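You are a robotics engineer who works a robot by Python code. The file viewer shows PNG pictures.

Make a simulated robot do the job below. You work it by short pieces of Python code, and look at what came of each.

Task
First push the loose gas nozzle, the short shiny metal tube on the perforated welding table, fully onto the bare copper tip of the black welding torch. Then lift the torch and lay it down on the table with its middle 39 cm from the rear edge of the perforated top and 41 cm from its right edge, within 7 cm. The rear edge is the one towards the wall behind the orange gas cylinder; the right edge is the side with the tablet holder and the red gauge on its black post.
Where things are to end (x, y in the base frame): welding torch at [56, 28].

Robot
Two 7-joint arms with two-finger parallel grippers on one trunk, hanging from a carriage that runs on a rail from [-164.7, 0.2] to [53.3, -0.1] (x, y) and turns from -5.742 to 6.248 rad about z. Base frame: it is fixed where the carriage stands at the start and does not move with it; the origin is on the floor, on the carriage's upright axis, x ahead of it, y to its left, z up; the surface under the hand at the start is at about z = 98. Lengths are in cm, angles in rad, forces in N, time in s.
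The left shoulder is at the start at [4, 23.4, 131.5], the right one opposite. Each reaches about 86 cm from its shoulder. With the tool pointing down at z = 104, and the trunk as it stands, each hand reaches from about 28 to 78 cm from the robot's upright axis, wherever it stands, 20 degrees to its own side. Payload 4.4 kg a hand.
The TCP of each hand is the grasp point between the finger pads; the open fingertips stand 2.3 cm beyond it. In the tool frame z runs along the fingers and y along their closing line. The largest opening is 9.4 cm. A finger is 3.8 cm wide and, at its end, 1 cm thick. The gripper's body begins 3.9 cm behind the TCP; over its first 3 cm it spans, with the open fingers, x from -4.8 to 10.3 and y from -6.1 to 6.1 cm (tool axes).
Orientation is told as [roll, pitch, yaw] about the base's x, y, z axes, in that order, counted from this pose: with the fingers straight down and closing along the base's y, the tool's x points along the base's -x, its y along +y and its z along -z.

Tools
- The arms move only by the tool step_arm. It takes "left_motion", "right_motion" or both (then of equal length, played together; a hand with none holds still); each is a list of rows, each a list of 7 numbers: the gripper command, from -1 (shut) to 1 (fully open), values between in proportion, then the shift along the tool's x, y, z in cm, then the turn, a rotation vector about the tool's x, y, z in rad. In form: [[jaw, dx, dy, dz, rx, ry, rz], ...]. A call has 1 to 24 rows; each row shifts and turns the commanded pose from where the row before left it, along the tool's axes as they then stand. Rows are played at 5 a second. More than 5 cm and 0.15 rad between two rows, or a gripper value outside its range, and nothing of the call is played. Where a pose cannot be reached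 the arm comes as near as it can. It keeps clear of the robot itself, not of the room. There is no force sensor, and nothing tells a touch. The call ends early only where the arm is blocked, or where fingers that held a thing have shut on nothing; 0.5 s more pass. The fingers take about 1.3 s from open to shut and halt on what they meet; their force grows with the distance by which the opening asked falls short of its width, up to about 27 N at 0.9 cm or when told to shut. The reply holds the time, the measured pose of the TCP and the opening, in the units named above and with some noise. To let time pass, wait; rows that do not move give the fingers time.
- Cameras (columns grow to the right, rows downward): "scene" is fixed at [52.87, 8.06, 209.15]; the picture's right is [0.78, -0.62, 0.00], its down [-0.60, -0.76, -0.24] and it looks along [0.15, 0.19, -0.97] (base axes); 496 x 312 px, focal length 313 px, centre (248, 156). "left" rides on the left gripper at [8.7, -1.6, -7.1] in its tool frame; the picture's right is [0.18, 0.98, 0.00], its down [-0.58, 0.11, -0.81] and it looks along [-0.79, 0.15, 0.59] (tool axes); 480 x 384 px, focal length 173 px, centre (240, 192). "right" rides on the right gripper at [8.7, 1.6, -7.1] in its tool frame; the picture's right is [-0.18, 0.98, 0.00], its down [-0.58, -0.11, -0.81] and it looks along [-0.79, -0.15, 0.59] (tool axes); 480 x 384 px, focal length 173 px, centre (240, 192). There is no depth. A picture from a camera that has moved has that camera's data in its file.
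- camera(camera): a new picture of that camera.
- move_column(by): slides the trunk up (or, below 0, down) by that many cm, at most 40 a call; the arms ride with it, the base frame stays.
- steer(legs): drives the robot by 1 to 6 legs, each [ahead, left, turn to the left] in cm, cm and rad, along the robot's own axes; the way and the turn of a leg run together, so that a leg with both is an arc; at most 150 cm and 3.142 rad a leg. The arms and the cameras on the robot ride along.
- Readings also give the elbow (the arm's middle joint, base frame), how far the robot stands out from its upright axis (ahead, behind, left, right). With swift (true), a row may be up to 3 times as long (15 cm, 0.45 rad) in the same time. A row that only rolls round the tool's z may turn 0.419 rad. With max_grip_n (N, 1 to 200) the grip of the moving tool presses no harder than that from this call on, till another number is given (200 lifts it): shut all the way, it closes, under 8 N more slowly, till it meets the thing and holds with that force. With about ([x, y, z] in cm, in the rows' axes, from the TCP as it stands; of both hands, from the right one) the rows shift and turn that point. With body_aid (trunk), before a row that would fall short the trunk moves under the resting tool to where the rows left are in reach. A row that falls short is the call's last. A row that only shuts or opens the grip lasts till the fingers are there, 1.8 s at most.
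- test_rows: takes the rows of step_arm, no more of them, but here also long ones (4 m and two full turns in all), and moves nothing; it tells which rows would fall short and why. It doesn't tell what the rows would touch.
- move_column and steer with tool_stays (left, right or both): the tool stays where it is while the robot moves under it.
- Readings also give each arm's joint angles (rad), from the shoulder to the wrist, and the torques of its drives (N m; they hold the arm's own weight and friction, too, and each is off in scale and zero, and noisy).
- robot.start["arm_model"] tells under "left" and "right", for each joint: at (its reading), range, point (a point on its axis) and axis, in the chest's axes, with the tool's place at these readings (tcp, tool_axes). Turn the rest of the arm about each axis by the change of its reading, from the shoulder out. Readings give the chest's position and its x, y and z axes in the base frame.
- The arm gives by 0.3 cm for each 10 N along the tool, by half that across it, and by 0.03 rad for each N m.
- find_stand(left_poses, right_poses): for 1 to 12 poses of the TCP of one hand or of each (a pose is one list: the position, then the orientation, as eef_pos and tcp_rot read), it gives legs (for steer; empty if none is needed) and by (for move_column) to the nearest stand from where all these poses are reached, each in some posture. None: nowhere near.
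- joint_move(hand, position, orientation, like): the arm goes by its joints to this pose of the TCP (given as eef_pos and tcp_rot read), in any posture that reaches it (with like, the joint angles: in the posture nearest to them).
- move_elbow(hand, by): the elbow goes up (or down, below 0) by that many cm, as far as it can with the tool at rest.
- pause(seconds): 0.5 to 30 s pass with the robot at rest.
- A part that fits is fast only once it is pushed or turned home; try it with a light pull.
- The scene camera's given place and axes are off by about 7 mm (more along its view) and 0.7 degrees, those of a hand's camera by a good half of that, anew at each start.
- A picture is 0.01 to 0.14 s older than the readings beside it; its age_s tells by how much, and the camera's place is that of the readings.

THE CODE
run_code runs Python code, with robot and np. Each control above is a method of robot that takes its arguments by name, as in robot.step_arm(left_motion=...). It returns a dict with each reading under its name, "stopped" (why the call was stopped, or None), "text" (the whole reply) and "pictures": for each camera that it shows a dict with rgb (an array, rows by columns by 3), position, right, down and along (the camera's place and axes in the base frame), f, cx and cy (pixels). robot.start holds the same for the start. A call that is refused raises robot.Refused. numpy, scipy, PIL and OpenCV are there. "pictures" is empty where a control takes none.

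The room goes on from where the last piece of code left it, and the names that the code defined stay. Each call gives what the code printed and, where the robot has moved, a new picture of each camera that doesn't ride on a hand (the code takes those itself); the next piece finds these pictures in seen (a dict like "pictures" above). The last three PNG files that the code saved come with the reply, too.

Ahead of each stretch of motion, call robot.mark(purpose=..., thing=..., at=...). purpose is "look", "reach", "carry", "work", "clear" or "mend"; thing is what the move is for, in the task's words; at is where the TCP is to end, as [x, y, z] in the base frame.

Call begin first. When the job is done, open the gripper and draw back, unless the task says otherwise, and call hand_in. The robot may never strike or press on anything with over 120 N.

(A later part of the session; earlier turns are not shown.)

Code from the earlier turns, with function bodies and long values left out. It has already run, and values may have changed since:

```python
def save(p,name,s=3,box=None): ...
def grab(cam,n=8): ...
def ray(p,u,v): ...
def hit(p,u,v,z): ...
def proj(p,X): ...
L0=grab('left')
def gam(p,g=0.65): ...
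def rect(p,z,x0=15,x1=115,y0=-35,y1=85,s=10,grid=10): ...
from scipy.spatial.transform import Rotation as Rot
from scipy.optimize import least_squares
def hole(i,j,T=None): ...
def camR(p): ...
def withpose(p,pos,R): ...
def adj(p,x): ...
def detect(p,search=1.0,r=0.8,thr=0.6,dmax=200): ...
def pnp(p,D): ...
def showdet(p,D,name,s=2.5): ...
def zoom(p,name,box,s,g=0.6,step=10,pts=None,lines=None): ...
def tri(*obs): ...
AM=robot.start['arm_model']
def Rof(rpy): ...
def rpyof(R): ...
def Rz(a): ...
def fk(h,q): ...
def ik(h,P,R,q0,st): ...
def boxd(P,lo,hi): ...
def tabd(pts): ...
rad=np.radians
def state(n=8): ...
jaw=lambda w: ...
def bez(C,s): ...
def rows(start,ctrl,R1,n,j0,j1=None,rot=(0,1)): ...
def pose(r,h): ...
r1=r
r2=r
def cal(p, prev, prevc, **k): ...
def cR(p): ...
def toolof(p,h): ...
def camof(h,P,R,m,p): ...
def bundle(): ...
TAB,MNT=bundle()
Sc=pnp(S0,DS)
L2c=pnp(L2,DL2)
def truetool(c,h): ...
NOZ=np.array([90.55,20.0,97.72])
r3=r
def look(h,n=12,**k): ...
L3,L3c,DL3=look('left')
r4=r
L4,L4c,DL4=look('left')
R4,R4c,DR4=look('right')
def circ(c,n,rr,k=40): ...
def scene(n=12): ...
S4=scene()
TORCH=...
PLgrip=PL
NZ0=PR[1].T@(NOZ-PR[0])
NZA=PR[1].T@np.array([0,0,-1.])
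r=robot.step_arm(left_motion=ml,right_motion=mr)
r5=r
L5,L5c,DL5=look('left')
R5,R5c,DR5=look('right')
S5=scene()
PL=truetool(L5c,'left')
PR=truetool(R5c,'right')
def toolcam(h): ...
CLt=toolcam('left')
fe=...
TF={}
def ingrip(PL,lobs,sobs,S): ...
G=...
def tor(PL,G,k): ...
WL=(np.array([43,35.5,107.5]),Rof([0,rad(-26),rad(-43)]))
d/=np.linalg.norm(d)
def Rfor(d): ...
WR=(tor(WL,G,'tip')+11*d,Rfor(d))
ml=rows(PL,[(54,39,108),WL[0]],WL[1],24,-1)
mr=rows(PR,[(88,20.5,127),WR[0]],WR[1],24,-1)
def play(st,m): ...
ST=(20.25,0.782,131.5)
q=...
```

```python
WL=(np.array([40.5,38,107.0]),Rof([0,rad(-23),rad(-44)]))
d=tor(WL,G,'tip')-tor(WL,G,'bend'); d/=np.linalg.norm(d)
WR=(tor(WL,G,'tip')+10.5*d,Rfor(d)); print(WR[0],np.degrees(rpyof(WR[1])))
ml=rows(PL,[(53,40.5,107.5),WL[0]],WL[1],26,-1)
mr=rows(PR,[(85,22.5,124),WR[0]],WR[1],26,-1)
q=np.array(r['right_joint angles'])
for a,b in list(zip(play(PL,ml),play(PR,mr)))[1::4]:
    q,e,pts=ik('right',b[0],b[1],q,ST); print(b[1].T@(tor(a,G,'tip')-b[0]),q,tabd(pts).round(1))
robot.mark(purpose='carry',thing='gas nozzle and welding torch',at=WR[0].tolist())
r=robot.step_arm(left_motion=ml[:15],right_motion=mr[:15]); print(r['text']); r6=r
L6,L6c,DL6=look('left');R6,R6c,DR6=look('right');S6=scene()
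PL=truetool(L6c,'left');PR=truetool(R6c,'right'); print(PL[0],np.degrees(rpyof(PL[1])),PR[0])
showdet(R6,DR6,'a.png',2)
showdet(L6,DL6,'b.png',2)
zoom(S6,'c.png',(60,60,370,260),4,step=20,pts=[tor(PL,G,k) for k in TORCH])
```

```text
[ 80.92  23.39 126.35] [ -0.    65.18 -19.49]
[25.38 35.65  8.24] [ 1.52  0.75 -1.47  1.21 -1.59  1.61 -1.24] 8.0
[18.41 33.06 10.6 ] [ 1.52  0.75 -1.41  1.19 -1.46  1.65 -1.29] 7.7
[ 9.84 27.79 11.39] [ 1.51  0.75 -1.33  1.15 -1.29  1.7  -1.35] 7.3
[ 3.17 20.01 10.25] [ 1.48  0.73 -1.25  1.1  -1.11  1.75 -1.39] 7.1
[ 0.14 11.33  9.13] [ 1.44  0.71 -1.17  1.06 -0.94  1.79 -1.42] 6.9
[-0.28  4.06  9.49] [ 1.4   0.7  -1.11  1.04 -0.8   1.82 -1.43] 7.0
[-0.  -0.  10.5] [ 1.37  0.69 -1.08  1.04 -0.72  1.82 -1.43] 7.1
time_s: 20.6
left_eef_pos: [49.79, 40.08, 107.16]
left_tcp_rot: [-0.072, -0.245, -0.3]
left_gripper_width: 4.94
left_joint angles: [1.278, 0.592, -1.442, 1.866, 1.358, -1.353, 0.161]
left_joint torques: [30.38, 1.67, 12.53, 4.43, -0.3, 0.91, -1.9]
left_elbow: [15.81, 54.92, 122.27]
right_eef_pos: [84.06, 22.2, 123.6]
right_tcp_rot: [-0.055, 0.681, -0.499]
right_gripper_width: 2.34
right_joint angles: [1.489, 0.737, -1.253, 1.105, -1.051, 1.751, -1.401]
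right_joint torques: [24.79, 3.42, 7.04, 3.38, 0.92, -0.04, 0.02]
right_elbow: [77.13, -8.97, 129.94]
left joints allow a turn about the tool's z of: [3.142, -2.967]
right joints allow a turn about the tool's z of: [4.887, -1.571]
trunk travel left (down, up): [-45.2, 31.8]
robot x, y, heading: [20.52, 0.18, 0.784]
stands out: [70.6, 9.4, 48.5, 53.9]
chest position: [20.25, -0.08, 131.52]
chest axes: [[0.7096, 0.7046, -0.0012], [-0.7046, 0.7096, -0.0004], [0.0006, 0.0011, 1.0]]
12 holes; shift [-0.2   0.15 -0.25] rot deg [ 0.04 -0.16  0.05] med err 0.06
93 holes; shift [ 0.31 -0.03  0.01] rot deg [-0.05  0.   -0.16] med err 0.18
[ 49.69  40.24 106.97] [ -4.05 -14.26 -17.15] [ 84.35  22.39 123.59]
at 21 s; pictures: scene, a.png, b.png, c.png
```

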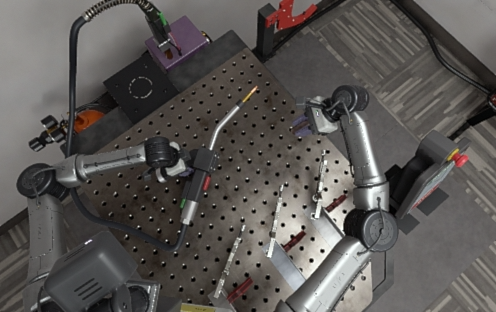

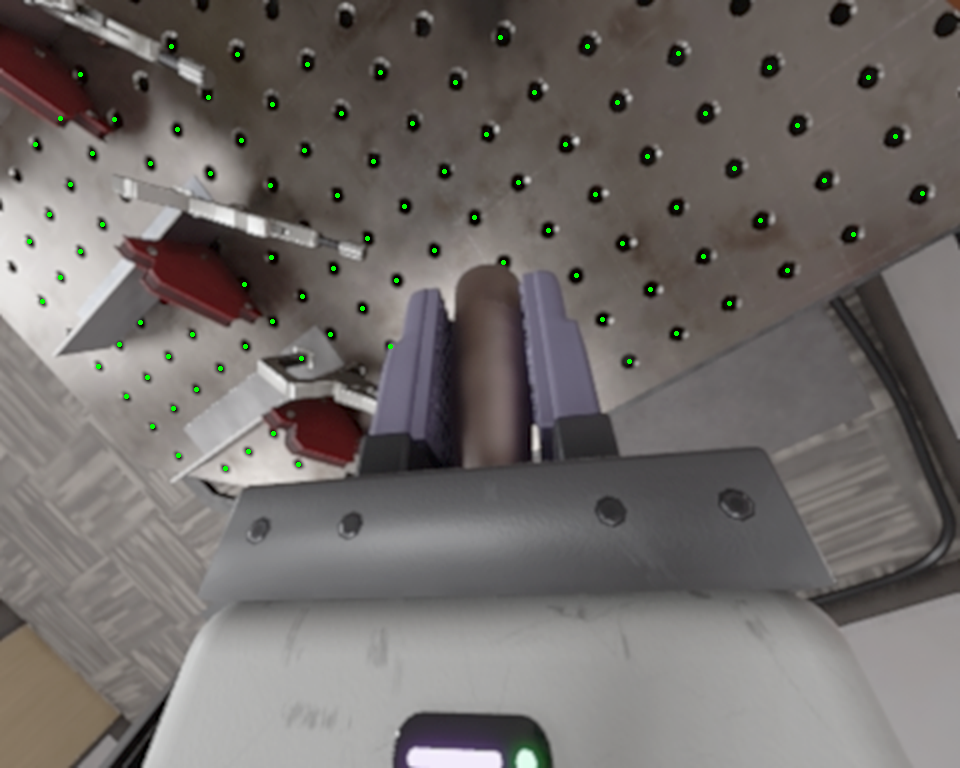

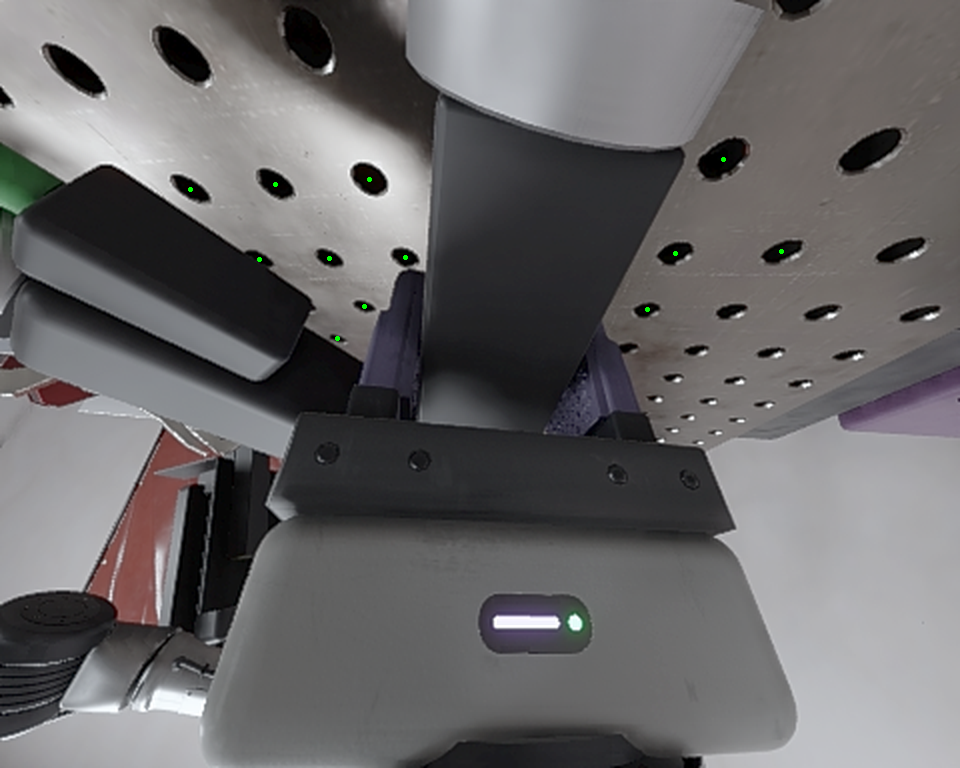

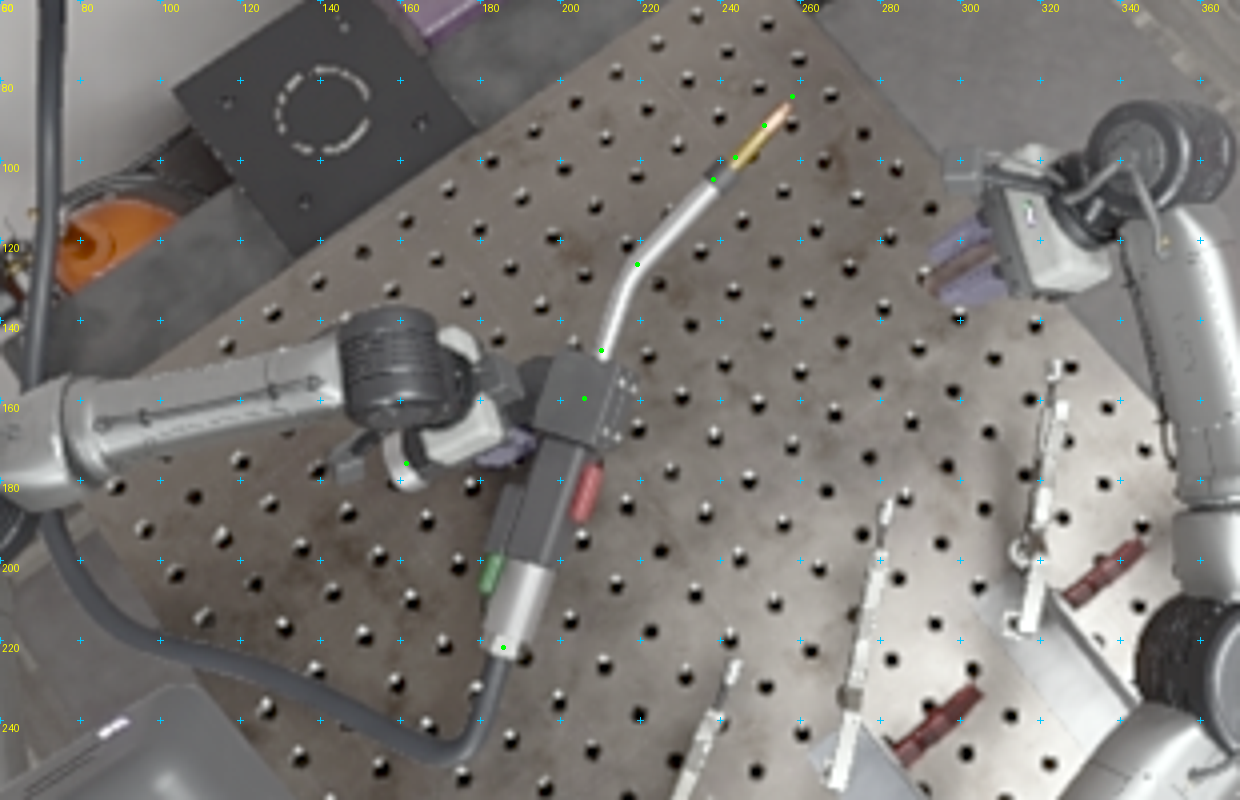

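```python
G=ingrip(PL,dict(bA=(221,48.5),bB=(341.5,75),s1=(53.5,83),s2=(155.5,149),s3=(130,190)),dict(tip=(257.5,85.5),brass1=(243.5,101.5),seat1=(238,106.3),rear=(185.5,223)),S6)
cm=play(truetool(L5c,'left'),ml[:15])[-1]; print('off cmd',PL[0]-cm[0],Rot.from_matrix(PL[1]@cm[1].T).as_rotvec().round(3).tolist())
for k in ('tip','mid','rear','flange'): print(k,tor(PL,G,k))
def fk2(h,q):
    m=AM[h]; R=np.eye(3); t=np.zeros(3); pts=[];ax=[]
    for k in range(7):
        a=np.array(m['axis'][k]);a=a/np.linalg.norm(a);p=np.array(m['point'][k]); pts.append(R@p+t);ax.append(R@a)
        Rk=Rot.from_rotvec(a*(q[k]-m['at'][k])).as_matrix(); t=t+R@(p-Rk@p); R=R@Rk
    return (R@np.array(m['tcp'])+t)/100,np.array(pts)/100,np.array(ax)
def greg(h,q):
    tcp,p,a=fk2(h,q); up=np.array([0,0,9.81]); cols=[]
    for X,n in ((p[3],3),(p[5],5),(tcp,7)): cols.append([a[k]@np.cross(X-p[k],up) if k<n else 0 for k in range(7)])
    return np.array(cols).T
GM={}
for h,rs in (('left',[robot.start,r1,r2,r3,r4]),('right',[robot.start,r1,r2,r3,r4,r5,r6])):
    A=np.concatenate([np.c_[greg(h,x[h+'_joint angles']),np.eye(7)] for x in rs]);b=np.concatenate([x[h+'_joint torques'] for x in rs]); w=np.tile(1/np.array([.8,.8,.3,.3,.06,.06,.04]),len(rs))
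    GM[h]=np.linalg.lstsq(np.r_[A*w[:,None],np.c_[np.zeros((7,3)),np.diag(w[:7])]],np.r_[b*w,np.zeros(7)],rcond=None)[0]; print(h,GM[h],(A@GM[h]-b).reshape(-1,7).std(0))
def wrench(x,h):
    q=x[h+'_joint angles']; tcp,p,a=fk2(h,q); t=np.array(x[h+'_joint torques'])-np.c_[greg(h,q),np.eye(7)]@GM[h]
    J=np.c_[np.cross(a,tcp-p),a]; w=1/np.array([.8,.8,.3,.3,.06,.06,.04]); W=-np.linalg.lstsq(J*w[:,None],t*w,rcond=None)[0]; C=np.array(x['chest axes']).T
    return C@W[:3],C@W[3:]
for x in (r4,r5,r6): print(wrench(x,'left'),wrench(x,'right'))
rect(S6,99,-5,105,-5,85,10).save('a.png')
```

```text
shift [ 0.05 -0.07  0.2 ] turn [-1.31 -0.27 -2.37] res 2.4
off cmd [-0.07  0.07 -0.03] [-0.024, 0.0, 0.049]
tip [ 85.3   43.96 114.43]
mid [ 56.94  35.99 108.66]
rear [ 39.57  24.15 105.94]
flange [ 41.41  42.31 104.22]
left [ 4.87  0.92  0.92  0.13  0.08 -0.45  0.88  0.01 -0.05 -0.  ] [1.03 1.18 0.15 0.58 0.02 0.03 0.04]
right [ 4.04  1.23  0.9   0.49  1.63 -0.92  1.56  0.04  0.1   0.01] [0.49 0.4  0.22 0.37 0.04 0.05 0.01]
(array([-0.21,  1.66, -0.01]), array([-0.27, -0.01, -0.01])) (array([ 0.87,  0.26, -0.2 ]), array([0.01, 0.08, 0.  ]))
(array([  0.27,   2.65, -16.17]), array([ 0.56,  0.36, -0.32])) (array([ 0.7 ,  0.12, -0.71]), array([0. , 0.1, 0. ]))
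(array([  1.89,  -4.09, -13.27]), array([0.26, 0.62, 1.93])) (array([5.39, 4.72, 0.43]), array([-0.64,  0.64,  0.7 ]))
at 21 s; pictures: a.png
```

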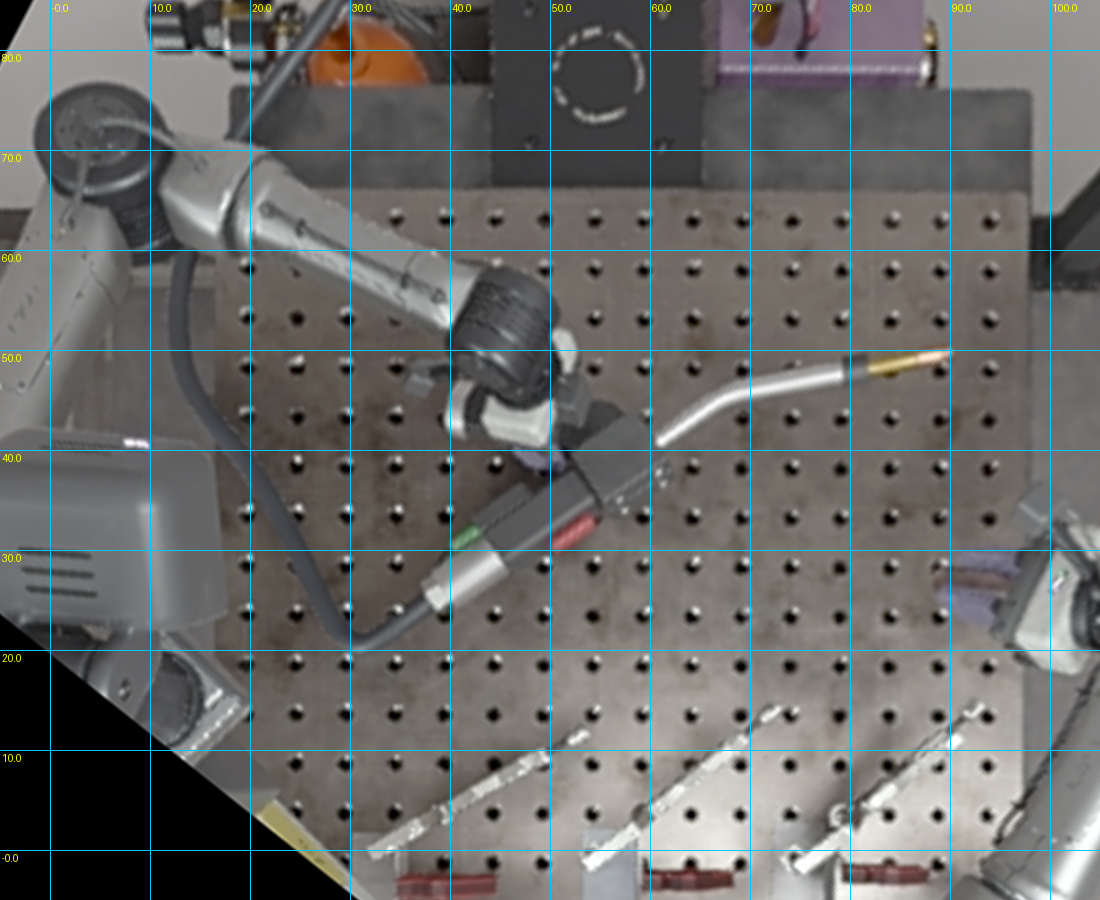

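```python
TORCH['kink']=TORCH['rear']+9*np.array([0.66,-0.75,0])
cmL=cm
WL=(np.array([42.3,30.5,107.2]),Rof([0,rad(-27),rad(-35)]))
Gm=np.array([0,-0.05,0.2,rad(-0.7),rad(-1.5),rad(-1.5)])
d=tor(WL,Gm,'tip')-tor(WL,Gm,'bend'); d/=np.linalg.norm(d)
WR=(tor(WL,Gm,'tip')+9.5*d,Rfor(d)); print(WR[0],np.degrees(rpyof(WR[1])))
ml=rows(cmL,[(47.5,34,107.2),WL[0]],WL[1],16,-1)
mr=rows(PR,[WR[0]],WR[1],16,-1)
q=np.array(r['right_joint angles']);ql=np.array(r['left_joint angles'])
for a,b in list(zip(play(cmL,ml),play(PR,mr)))[1::2]:
    q,e,pts=ik('right',b[0],b[1],q,ST);ql,el,pl=ik('left',a[0],a[1],ql,ST); print(b[1].T@(tor(a,Gm,'tip')-b[0]),'kink',tor(a,Gm,'kink'),q,tabd(pts).round(1),pl[3])
print(ql)
print(robot.test_rows(left_motion=ml,right_motion=mr)['text'])
```

```text
[ 83.01  22.94 127.54] [  0.    63.23 -10.11]
[ 0.44 16.63 10.14] kink [ 30.44  19.73 104.15] [ 1.49  0.73 -1.25  1.07 -1.03  1.77 -1.42] 6.9 [ 15.94  54.67 122.34]
[-0.41 14.42  9.25] kink [ 29.36  18.88 103.84] [ 1.48  0.71 -1.23  1.04 -0.99  1.81 -1.45] 6.9 [ 15.52  54.7  122.04]
[-1.07 11.57  8.39] kink [ 27.9   17.92 103.41] [ 1.48  0.69 -1.21  0.99 -0.95  1.85 -1.49] 7.0 [ 14.91  54.74 121.65]
[-1.34  8.44  7.86] kink [ 26.18  17.   102.89] [ 1.48  0.67 -1.19  0.94 -0.9   1.91 -1.52] 7.1 [ 14.11  54.79 121.2 ]
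[-1.18  5.42  7.84] kink [ 24.34  16.24 102.33] [ 1.47  0.64 -1.18  0.89 -0.85  1.96 -1.55] 7.4 [ 13.15  54.85 120.77]
[-0.76  2.87  8.29] kink [ 22.59  15.7  101.8 ] [ 1.47  0.61 -1.16  0.84 -0.81  2.01 -1.57] 7.7 [ 12.14  54.91 120.39]
[-0.3   1.01  8.97] kink [ 21.17  15.36 101.36] [ 1.53  0.61 -1.32  0.81 -0.67  2.01 -1.64] 7.7 [ 11.24  54.95 120.1 ]
[-0.  -0.   9.5] kink [ 20.32  15.21 101.1 ] [ 1.57  0.61 -1.43  0.78 -0.57  2.01 -1.69] 7.8 [ 10.67  54.97 119.95]
[ 1.17  0.72 -1.45  2.29  1.17 -1.19  0.16]
every row is in reach
at 21 s; pictures: scene
```

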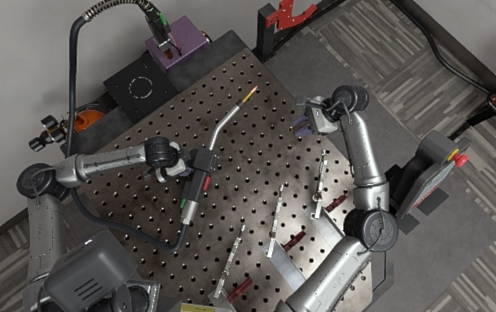

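```python
WL=(np.array([41.3,32.2,106.8]),Rof([0,rad(-24),rad(-39)]))
d=tor(WL,Gm,'tip')-tor(WL,Gm,'bend'); d/=np.linalg.norm(d)
WR=(tor(WL,Gm,'tip')+9.5*d,Rfor(d)); print(WR[0],np.degrees(rpyof(WR[1])))
ml=rows(cmL,[(47,34.5,107.2),WL[0]],WL[1],16,-1)
mr=rows(PR,[WR[0]],WR[1],16,-1)
q=np.array(r['right_joint angles']); ok=True
for a,b in list(zip(play(cmL,ml),play(PR,mr)))[1::2]:
    q,e,pts=ik('right',b[0],b[1],q,ST); t=b[1].T@(tor(a,Gm,'tip')-b[0]); ok&=(t[2]>7 and tabd(pts)>6)
print(ok,q,tabd(pts),tor(WL,Gm,'kink'))
if ok:
    robot.mark(purpose='carry',thing='gas nozzle and welding torch',at=WR[0].tolist())
    r=robot.step_arm(left_motion=ml,right_motion=mr); print(r['text']); r7=r; cmL=WL
    L7,L7c,DL7=look('left');R7,R7c,DR7=look('right');S7=scene()
    PL=truetool(L7c,'left');PR=truetool(R7c,'right'); print(PL[0],np.degrees(rpyof(PL[1])),PR[0]); print(wrench(r,'left'))
    showdet(R7,DR7,'a.png',2.5)
    showdet(L7,DL7,'b.png',2)
    zoom(S7,'c.png',(130,90,440,290),4,step=20,pts=[tor(PL,G,k) for k in TORCH])
```

```text
[ 82.17  21.19 125.14] [  0.    65.96 -14.7 ]
True [ 1.38  0.69 -1.12  0.97 -0.7   1.93 -1.53] 6.040566733225933 [ 18.07  18.67 101.19]
time_s: 24.3
left_eef_pos: [41.45, 32.15, 106.87]
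left_tcp_rot: [0.008, -0.416, -0.64]
left_gripper_width: 4.91
left_joint angles: [1.206, 0.75, -1.478, 2.278, 1.22, -1.208, 0.096]
left_joint torques: [23.82, 1.22, 11.22, 5.74, -0.15, 1.23, -1.39]
left_elbow: [10.15, 55.39, 121.17]
right_eef_pos: [82.05, 21.05, 125.05]
right_tcp_rot: [0.006, 1.156, -0.249]
right_gripper_width: 2.34
right_joint angles: [1.37, 0.695, -1.105, 0.976, -0.698, 1.934, -1.527]
right_joint torques: [25.93, 3.8, 5.75, 3.89, 1.06, 0.08, -0.02]
right_elbow: [76.15, -8.17, 126.59]
left joints allow a turn about the tool's z of: [3.142, -3.316]
right joints allow a turn about the tool's z of: [5.061, -1.571]
trunk travel left (down, up): [-45.2, 31.8]
robot x, y, heading: [20.52, 0.18, 0.784]
stands out: [72.2, 9.4, 53.5, 53.1]
chest position: [20.21, -0.11, 131.37]
chest axes: [[0.7096, 0.7046, -0.0011], [-0.7046, 0.7096, -0.0003], [0.0005, 0.001, 1.0]]
91 holes; shift [ 0.4  -0.17  0.09] rot deg [ 0.14  0.03 -0.24] med err 0.24
[ 41.4   31.9  106.98] [  0.4  -23.83 -36.59] [ 82.39  21.04 125.15]
(array([ -0.36,  -0.55, -14.94]), array([-0.2 , -0.26,  1.51]))
at 24 s; pictures: scene, a.png, b.png, c.png
```

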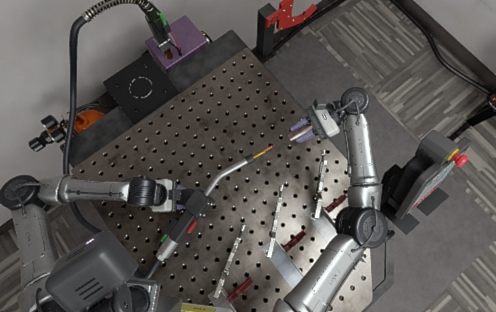

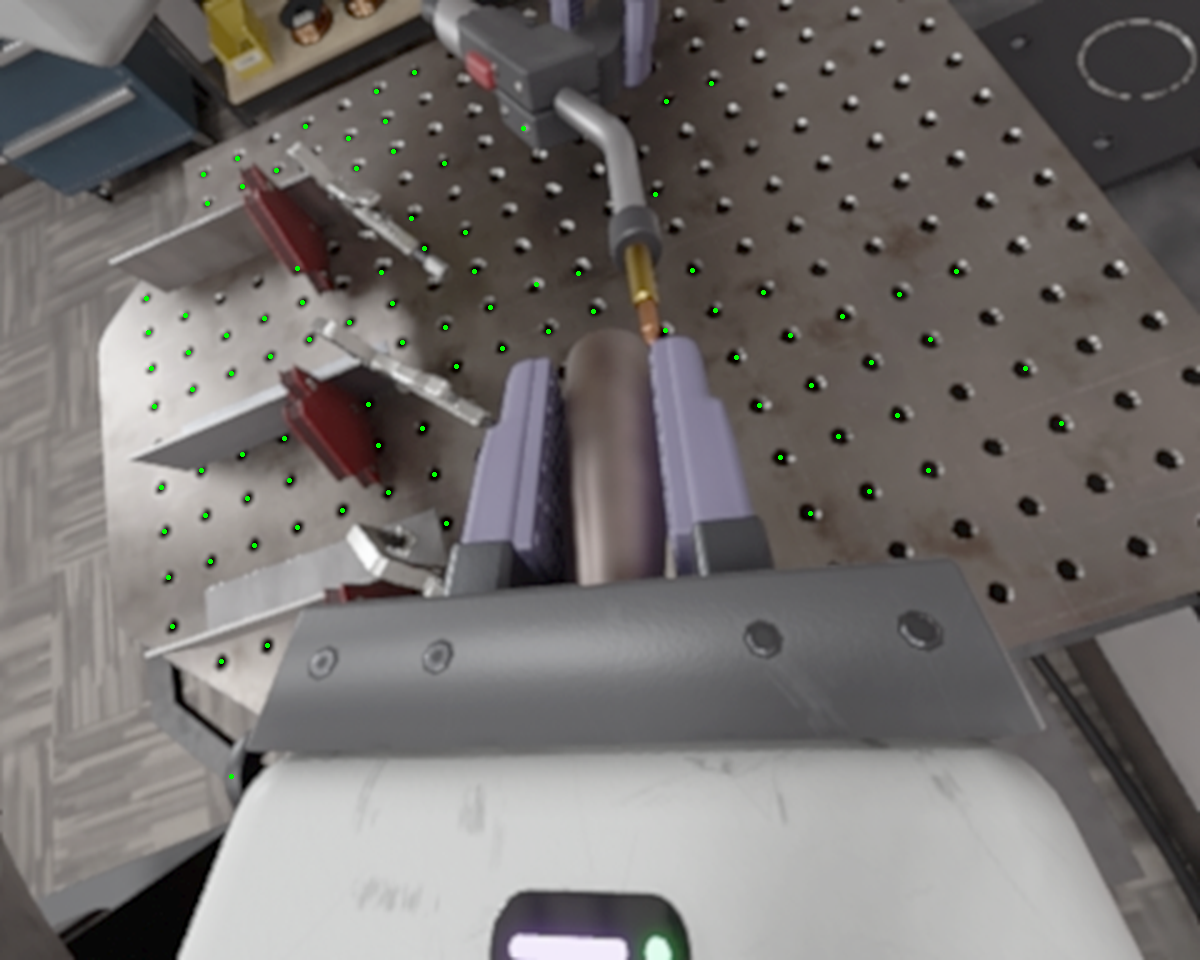

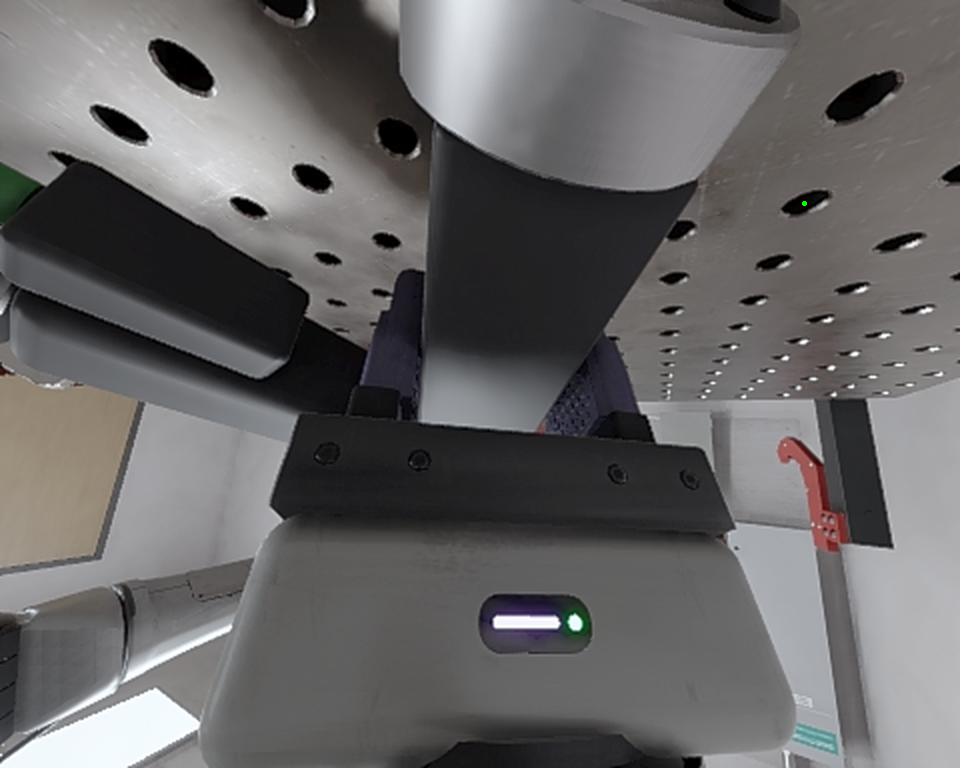

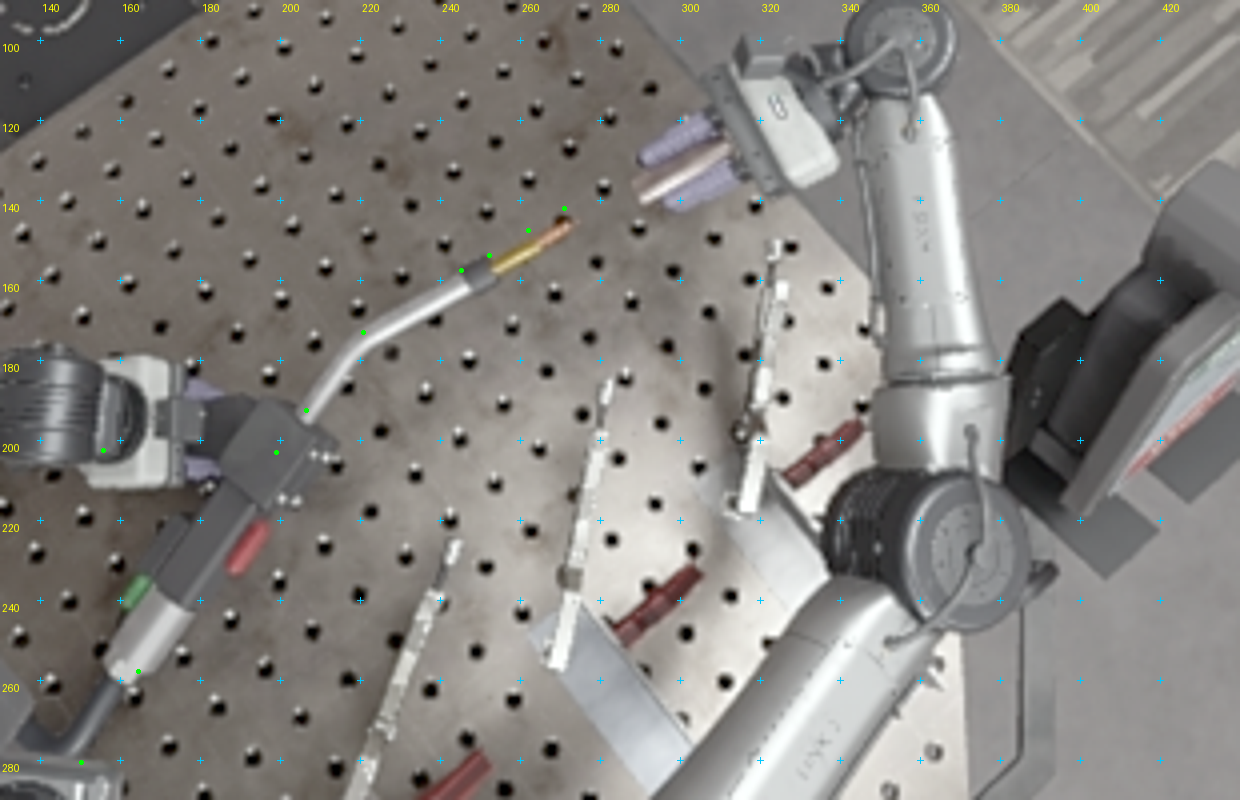

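```python
zoom(R7c,'a.png',(200,20,290,150),9)
zoom(S7,'b.png',(210,115,320,190),12,step=5)
```

```text
at 24 s; pictures: a.png, b.png
```

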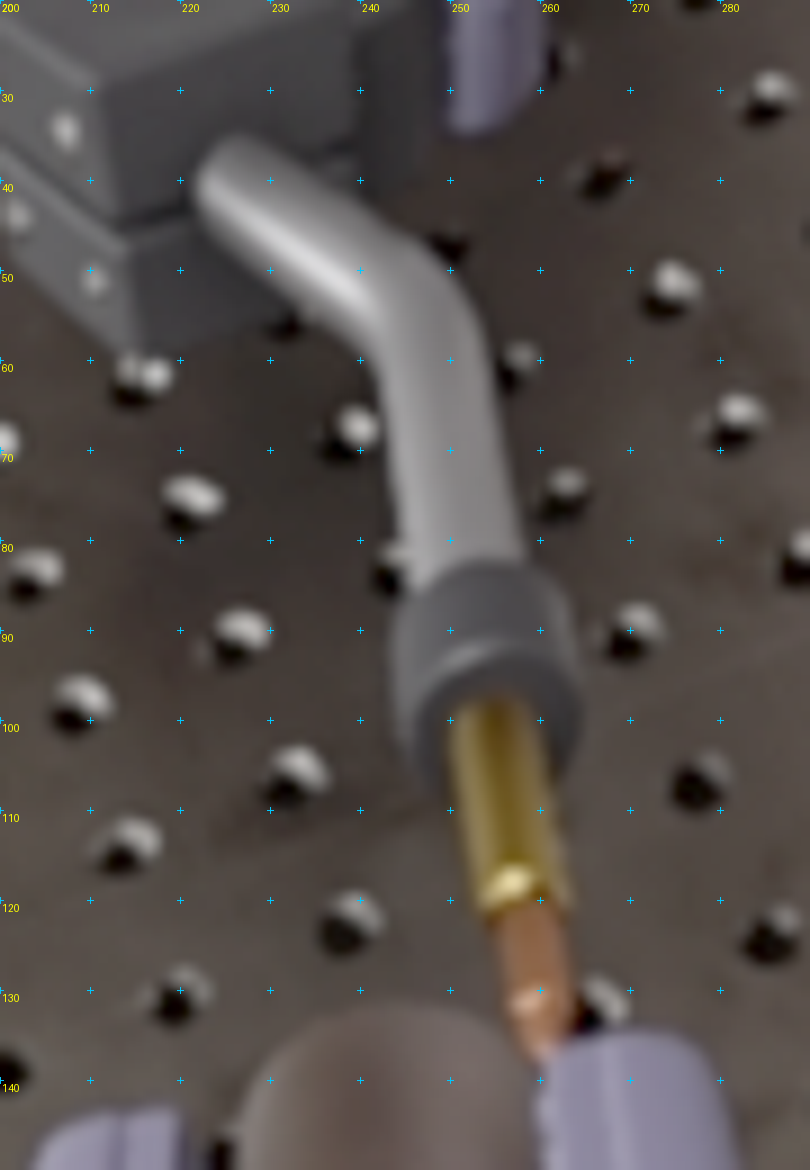

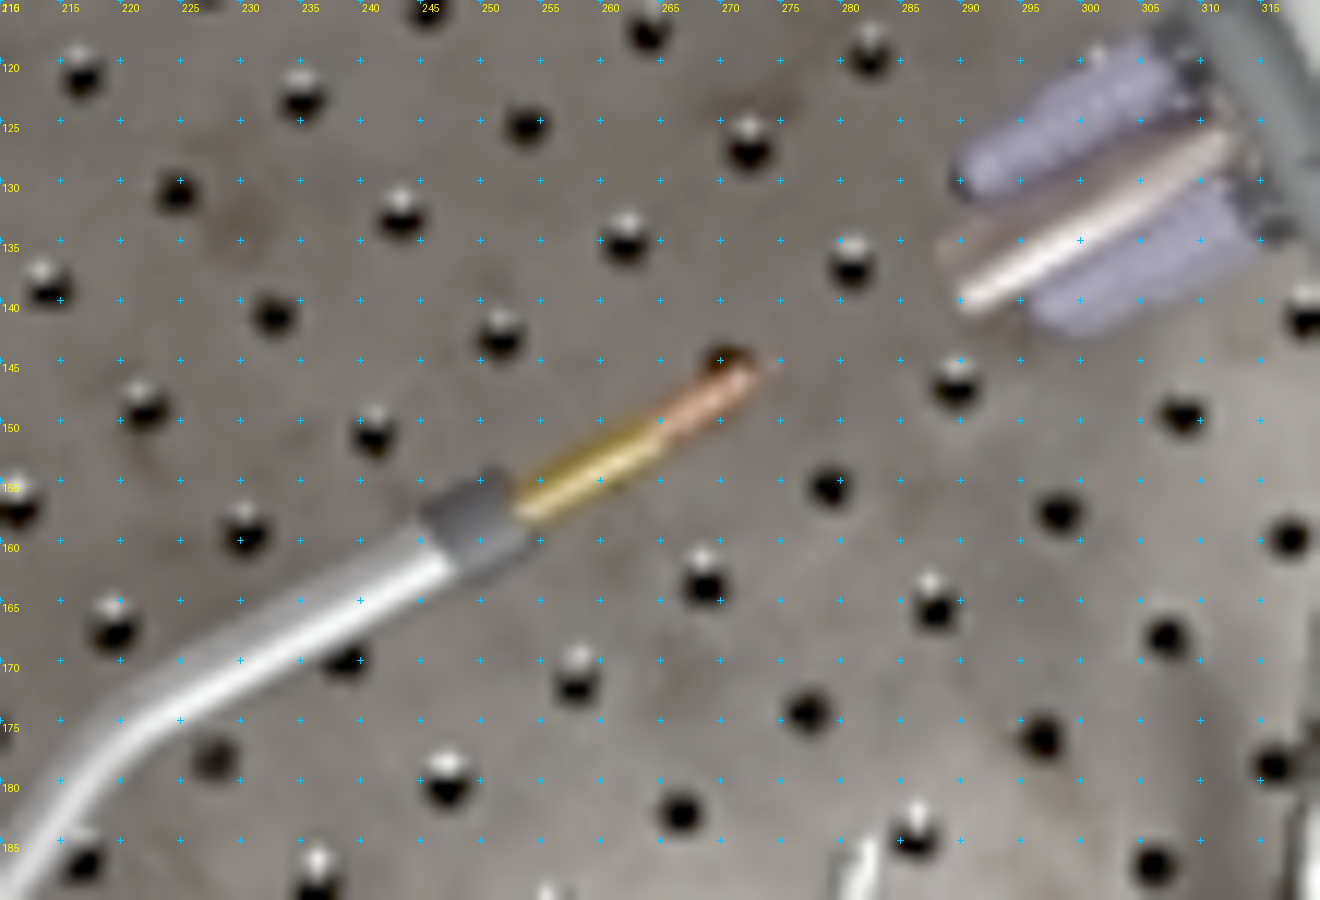

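```python
R7g=camof('right',*toolof(R7,'right'),MNT['right'],R7)
ob={'neck0':((227,40.7),(207,193.5)),'bend':((246.3,53.5),(220.3,175.5)),'seat1':((253.2,91.3),(246.3,160.9)),'brass1':((255.0,101.3),(253.0,157.3)),'brass0':((258.3,121.3),(264.6,151.0)),'tip':((260.8,136.5),(273,146))}
for c in (R7c,R7g):
    P=truetool(c,'right'); X={}
    for k,(a,b) in ob.items():
        X[k],e=tri((c,*a),(S7,*b)); print(k,X[k],e,P[1].T@(X[k]-P[0]))
    dd=X['tip']-X['bend'];dd/=np.linalg.norm(dd); print('dir',np.degrees(np.arctan2(dd[1],dd[0])),np.degrees(np.arcsin(dd[2])),'socket in scene',proj(S7,P[0]+P[1]@NZ0),proj(S7,P[0]+P[1]@(NZ0-7.2*NZA)))
    print([round(np.linalg.norm(X[k]-X['brass1']),2) for k in X])
G=ingrip(PL,dict(bA=(218,62.5),bB=(348,91),s1=(43,80.5),s2=(154,145.5),s3=(129.5,188.5)),dict(tip=(273.3,145.8),brass1=(253,157.3),seat1=(246.3,160.9),rear=(162,258)),S7)
for k in ob: print(k,tor(PL,G,k))
dd=tor(PL,G,'tip')-tor(PL,G,'bend');dd/=np.linalg.norm(dd); print('dir',np.degrees(np.arctan2(dd[1],dd[0])),np.degrees(np.arcsin(dd[2])))
hs=[circ(hole(i,j),[0,0,1],0.85) for i in range(3,16) for j in range(16)]
zoom(R7c,'a.png',(170,50,380,220),6,lines=hs,step=50)
zoom(S7,'b.png',(210,115,320,190),11,step=50,lines=hs+[circ(PR[0]+PR[1]@(NZ0-NZA*h),PR[1]@NZA,rr) for h,rr in ((0,1.1),(7.2,0.9))])
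```

```text
neck0 [ 50.37  26.61 109.91] [[-0.0, 0.0], [-0.0, -0.0]] [-0.87 -2.83 35.78]
bend [ 57.13  28.26 111.69] [[-0.2, 0.1], [-0.1, -0.1]] [-1.73  0.49 29.47]
seat1 [ 66.26  26.39 113.65] [[0.2, -0.1], [0.0, 0.1]] [-3.69  1.01 20.16]
brass1 [ 68.52  25.87 114.39] [[-0.0, 0.0], [-0.0, -0.0]] [-3.95  1.08 17.75]
brass0 [ 72.39  24.96 115.64] [[-0.1, 0.1], [-0.0, -0.0]] [-4.4   1.2  13.61]
tip [ 75.15  24.33 116.91] [[0.0, -0.0], [0.0, 0.0]] [-4.38  1.3  10.5 ]
dir -12.317916429876826 15.830664670819285 socket in scene [289.72 138.43] [312.14 126.19]
[np.float64(18.71), np.float64(11.95), np.float64(2.43), np.float64(0.0), np.float64(4.17), np.float64(7.26)]
neck0 [ 50.37  26.55 110.09] [[0.1, -0.1], [0.0, 0.1]] [-0.75 -2.76 35.3 ]
bend [ 57.12  28.19 111.9 ] [[-0.1, 0.0], [-0.0, -0.0]] [-1.58  0.53 28.96]
seat1 [ 66.22  26.33 113.95] [[0.1, -0.1], [0.0, 0.1]] [-3.46  1.01 19.65]
brass1 [ 68.47  25.82 114.71] [[-0.1, 0.0], [-0.0, -0.0]] [-3.69  1.08 17.24]
brass0 [ 72.31  24.92 116.02] [[-0.3, 0.2], [-0.1, -0.1]] [-4.09  1.17 13.1 ]
tip [ 75.04  24.29 117.34] [[-0.3, 0.2], [-0.1, -0.1]] [-4.02  1.26 10.  ]
dir -12.271996334191027 16.525567613642753 socket in scene [288.39 139.04] [310.7  126.72]
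[np.float64(18.69), np.float64(11.93), np.float64(2.43), np.float64(0.0), np.float64(4.16), np.float64(7.25)]
shift [-0.01 -0.2  -0.22] turn [-3.   2.4 -0.9] res 2.7
neck0 [ 50.3   26.33 111.07]
bend [ 57.56  27.71 113.43]
seat1 [ 66.15  25.81 116.86]
brass1 [ 68.38  25.12 117.78]
brass0 [ 71.58  24.42 119.06]
tip [ 74.49  23.68 120.24]
dir -13.402498181611858 21.34721771265651
at 24 s; pictures: a.png, b.png
```

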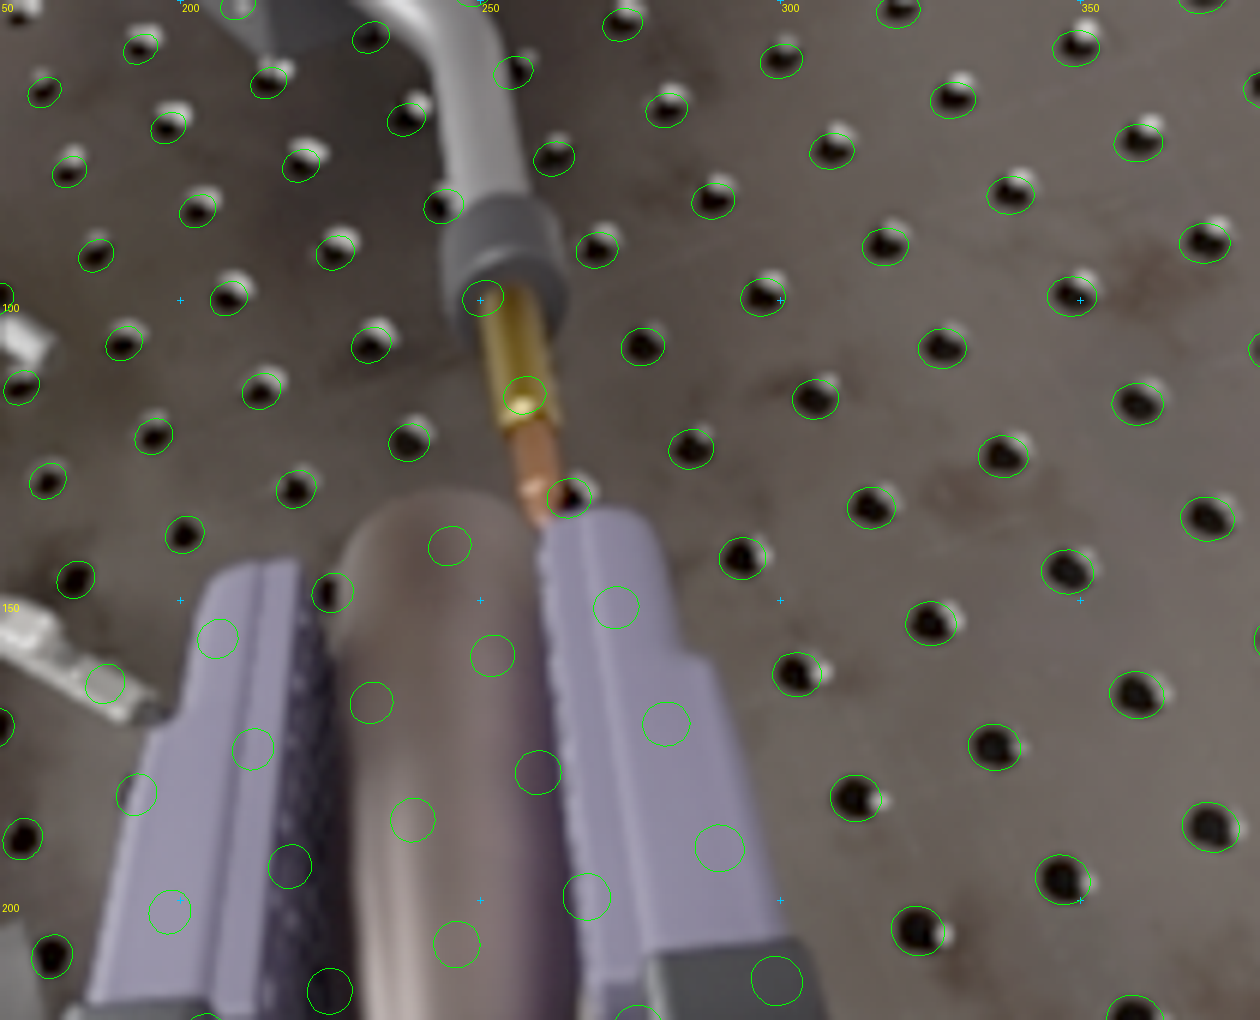

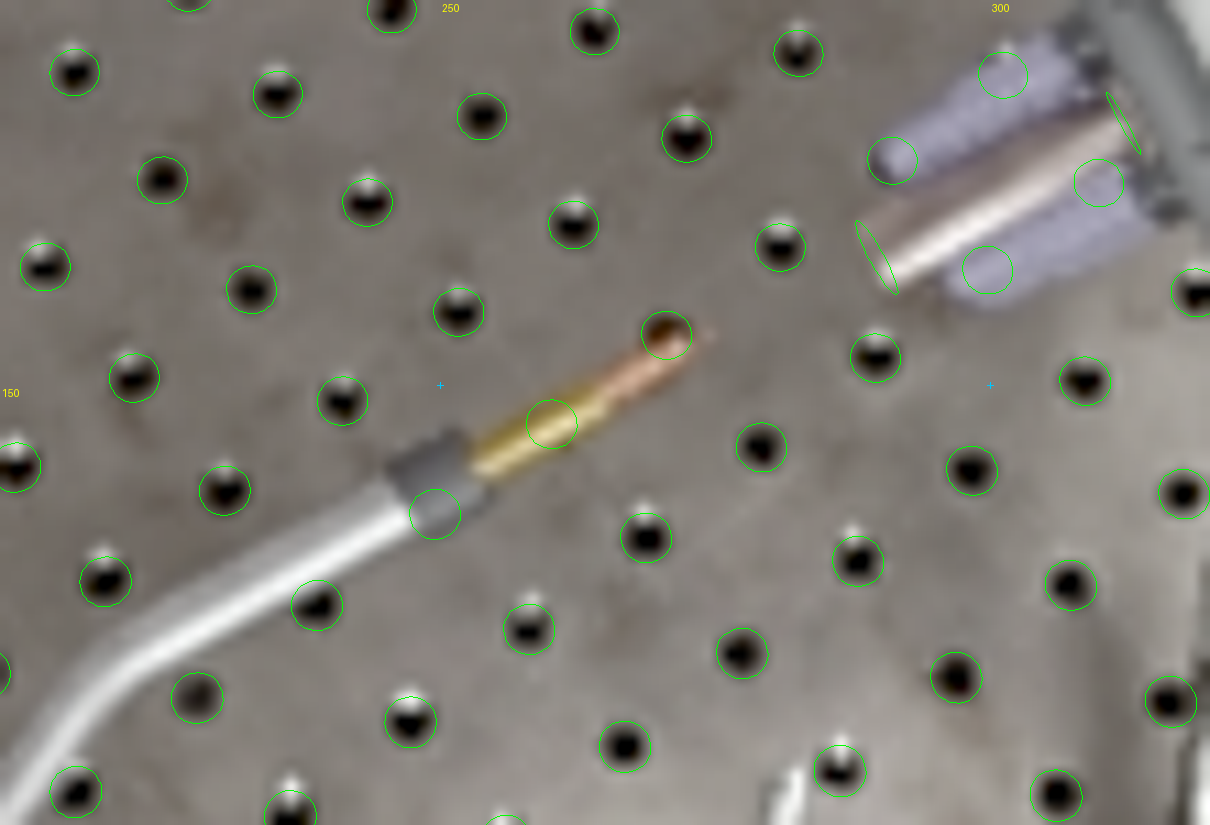

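```python
def dvec(h,e): return np.array([np.cos(rad(e))*np.cos(rad(h)),np.cos(rad(e))*np.sin(rad(h)),np.sin(rad(e))])
def nozpose(sock,d):
    R=Rfor(d)@Rot.from_rotvec(np.cross(NZA,[0,0,1])).as_matrix(); return sock-R@NZ0,R
d=dvec(-12.3,16.3); B=np.array([68.52,25.87,114.6])
WR=nozpose(B+8.55*d,d); print(WR[0],np.degrees(rpyof(WR[1])))
mr=rows(PR,[WR[0]+2.5*d,WR[0]],WR[1],8,-1)
robot.mark(purpose='carry',thing='gas nozzle',at=WR[0].tolist())
r=robot.step_arm(right_motion=mr); print(r['text']); r8=r
L8,L8c,DL8=look('left');R8,R8c,DR8=look('right');S8=scene()
PR=truetool(R8c,'right'); print(PR[0],np.degrees(rpyof(PR[1]))); print(wrench(r,'left'))
print('left view change',np.abs(L8['rgb'].astype(float)-L7['rgb']).mean())
def tipmodel(B,d): return [circ(B+s*d,d,rr) for s,rr in ((-2.4,1.2),(0,1.2),(0,0.62),(4.0,0.62),(6.4,0.42),(7.2,0.25))]+[[B-12*d,B+8*d]]
zoom(R8c,'a.png',(180,0,310,170),7,lines=tipmodel(B,d))
zoom(R8c,'b.png',(190,20,290,150),9)
zoom(S8,'c.png',(210,115,320,190),12,step=5)
```

```text
[ 80.4   23.37 118.21] [  0.05  74.08 -12.3 ]
time_s: 26.2
left_eef_pos: [41.38, 32.13, 106.91]
left_tcp_rot: [0.007, -0.417, -0.641]
left_gripper_width: 4.91
left_joint angles: [1.201, 0.75, -1.482, 2.278, 1.211, -1.206, 0.094]
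left_joint torques: [24.57, 0.96, 11.01, 5.13, -0.15, 1.08, -1.38]
left_elbow: [10.0, 55.26, 121.05]
right_eef_pos: [79.89, 23.3, 118.04]
right_tcp_rot: [-0.031, 1.289, -0.246]
right_gripper_width: 2.34
right_joint angles: [1.248, 0.618, -1.126, 0.904, -0.649, 1.918, -1.634]
right_joint torques: [25.58, 4.97, 5.91, 4.66, 1.16, 0.13, 0.01]
right_elbow: [75.23, -5.54, 122.74]
right joints allow a turn about the tool's z of: [5.061, -1.396]
trunk travel left (down, up): [-45.2, 31.8]
robot x, y, heading: [20.52, 0.18, 0.784]
stands out: [72.9, 9.4, 53.5, 50.5]
chest position: [20.08, 0.01, 131.68]
chest axes: [[0.7096, 0.7046, -0.0013], [-0.7046, 0.7096, -0.0003], [0.0008, 0.0011, 1.0]]
8 holes; shift [-0.04  0.62 -0.19] rot deg [-0.06 -0.01 -0.34] med err 0.2
54 holes; shift [ 0.47 -0.04  0.26] rot deg [ 0.17 -0.11 -0.13] med err 0.25
[ 80.34  23.41 118.18] [ -1.31  73.93 -13.69]
(array([ -3.17,  -0.81, -14.53]), array([-0.24, -0.78,  1.62]))
left view change 4.869500506365741
at 26 s; pictures: scene, a.png, b.png, c.png
```

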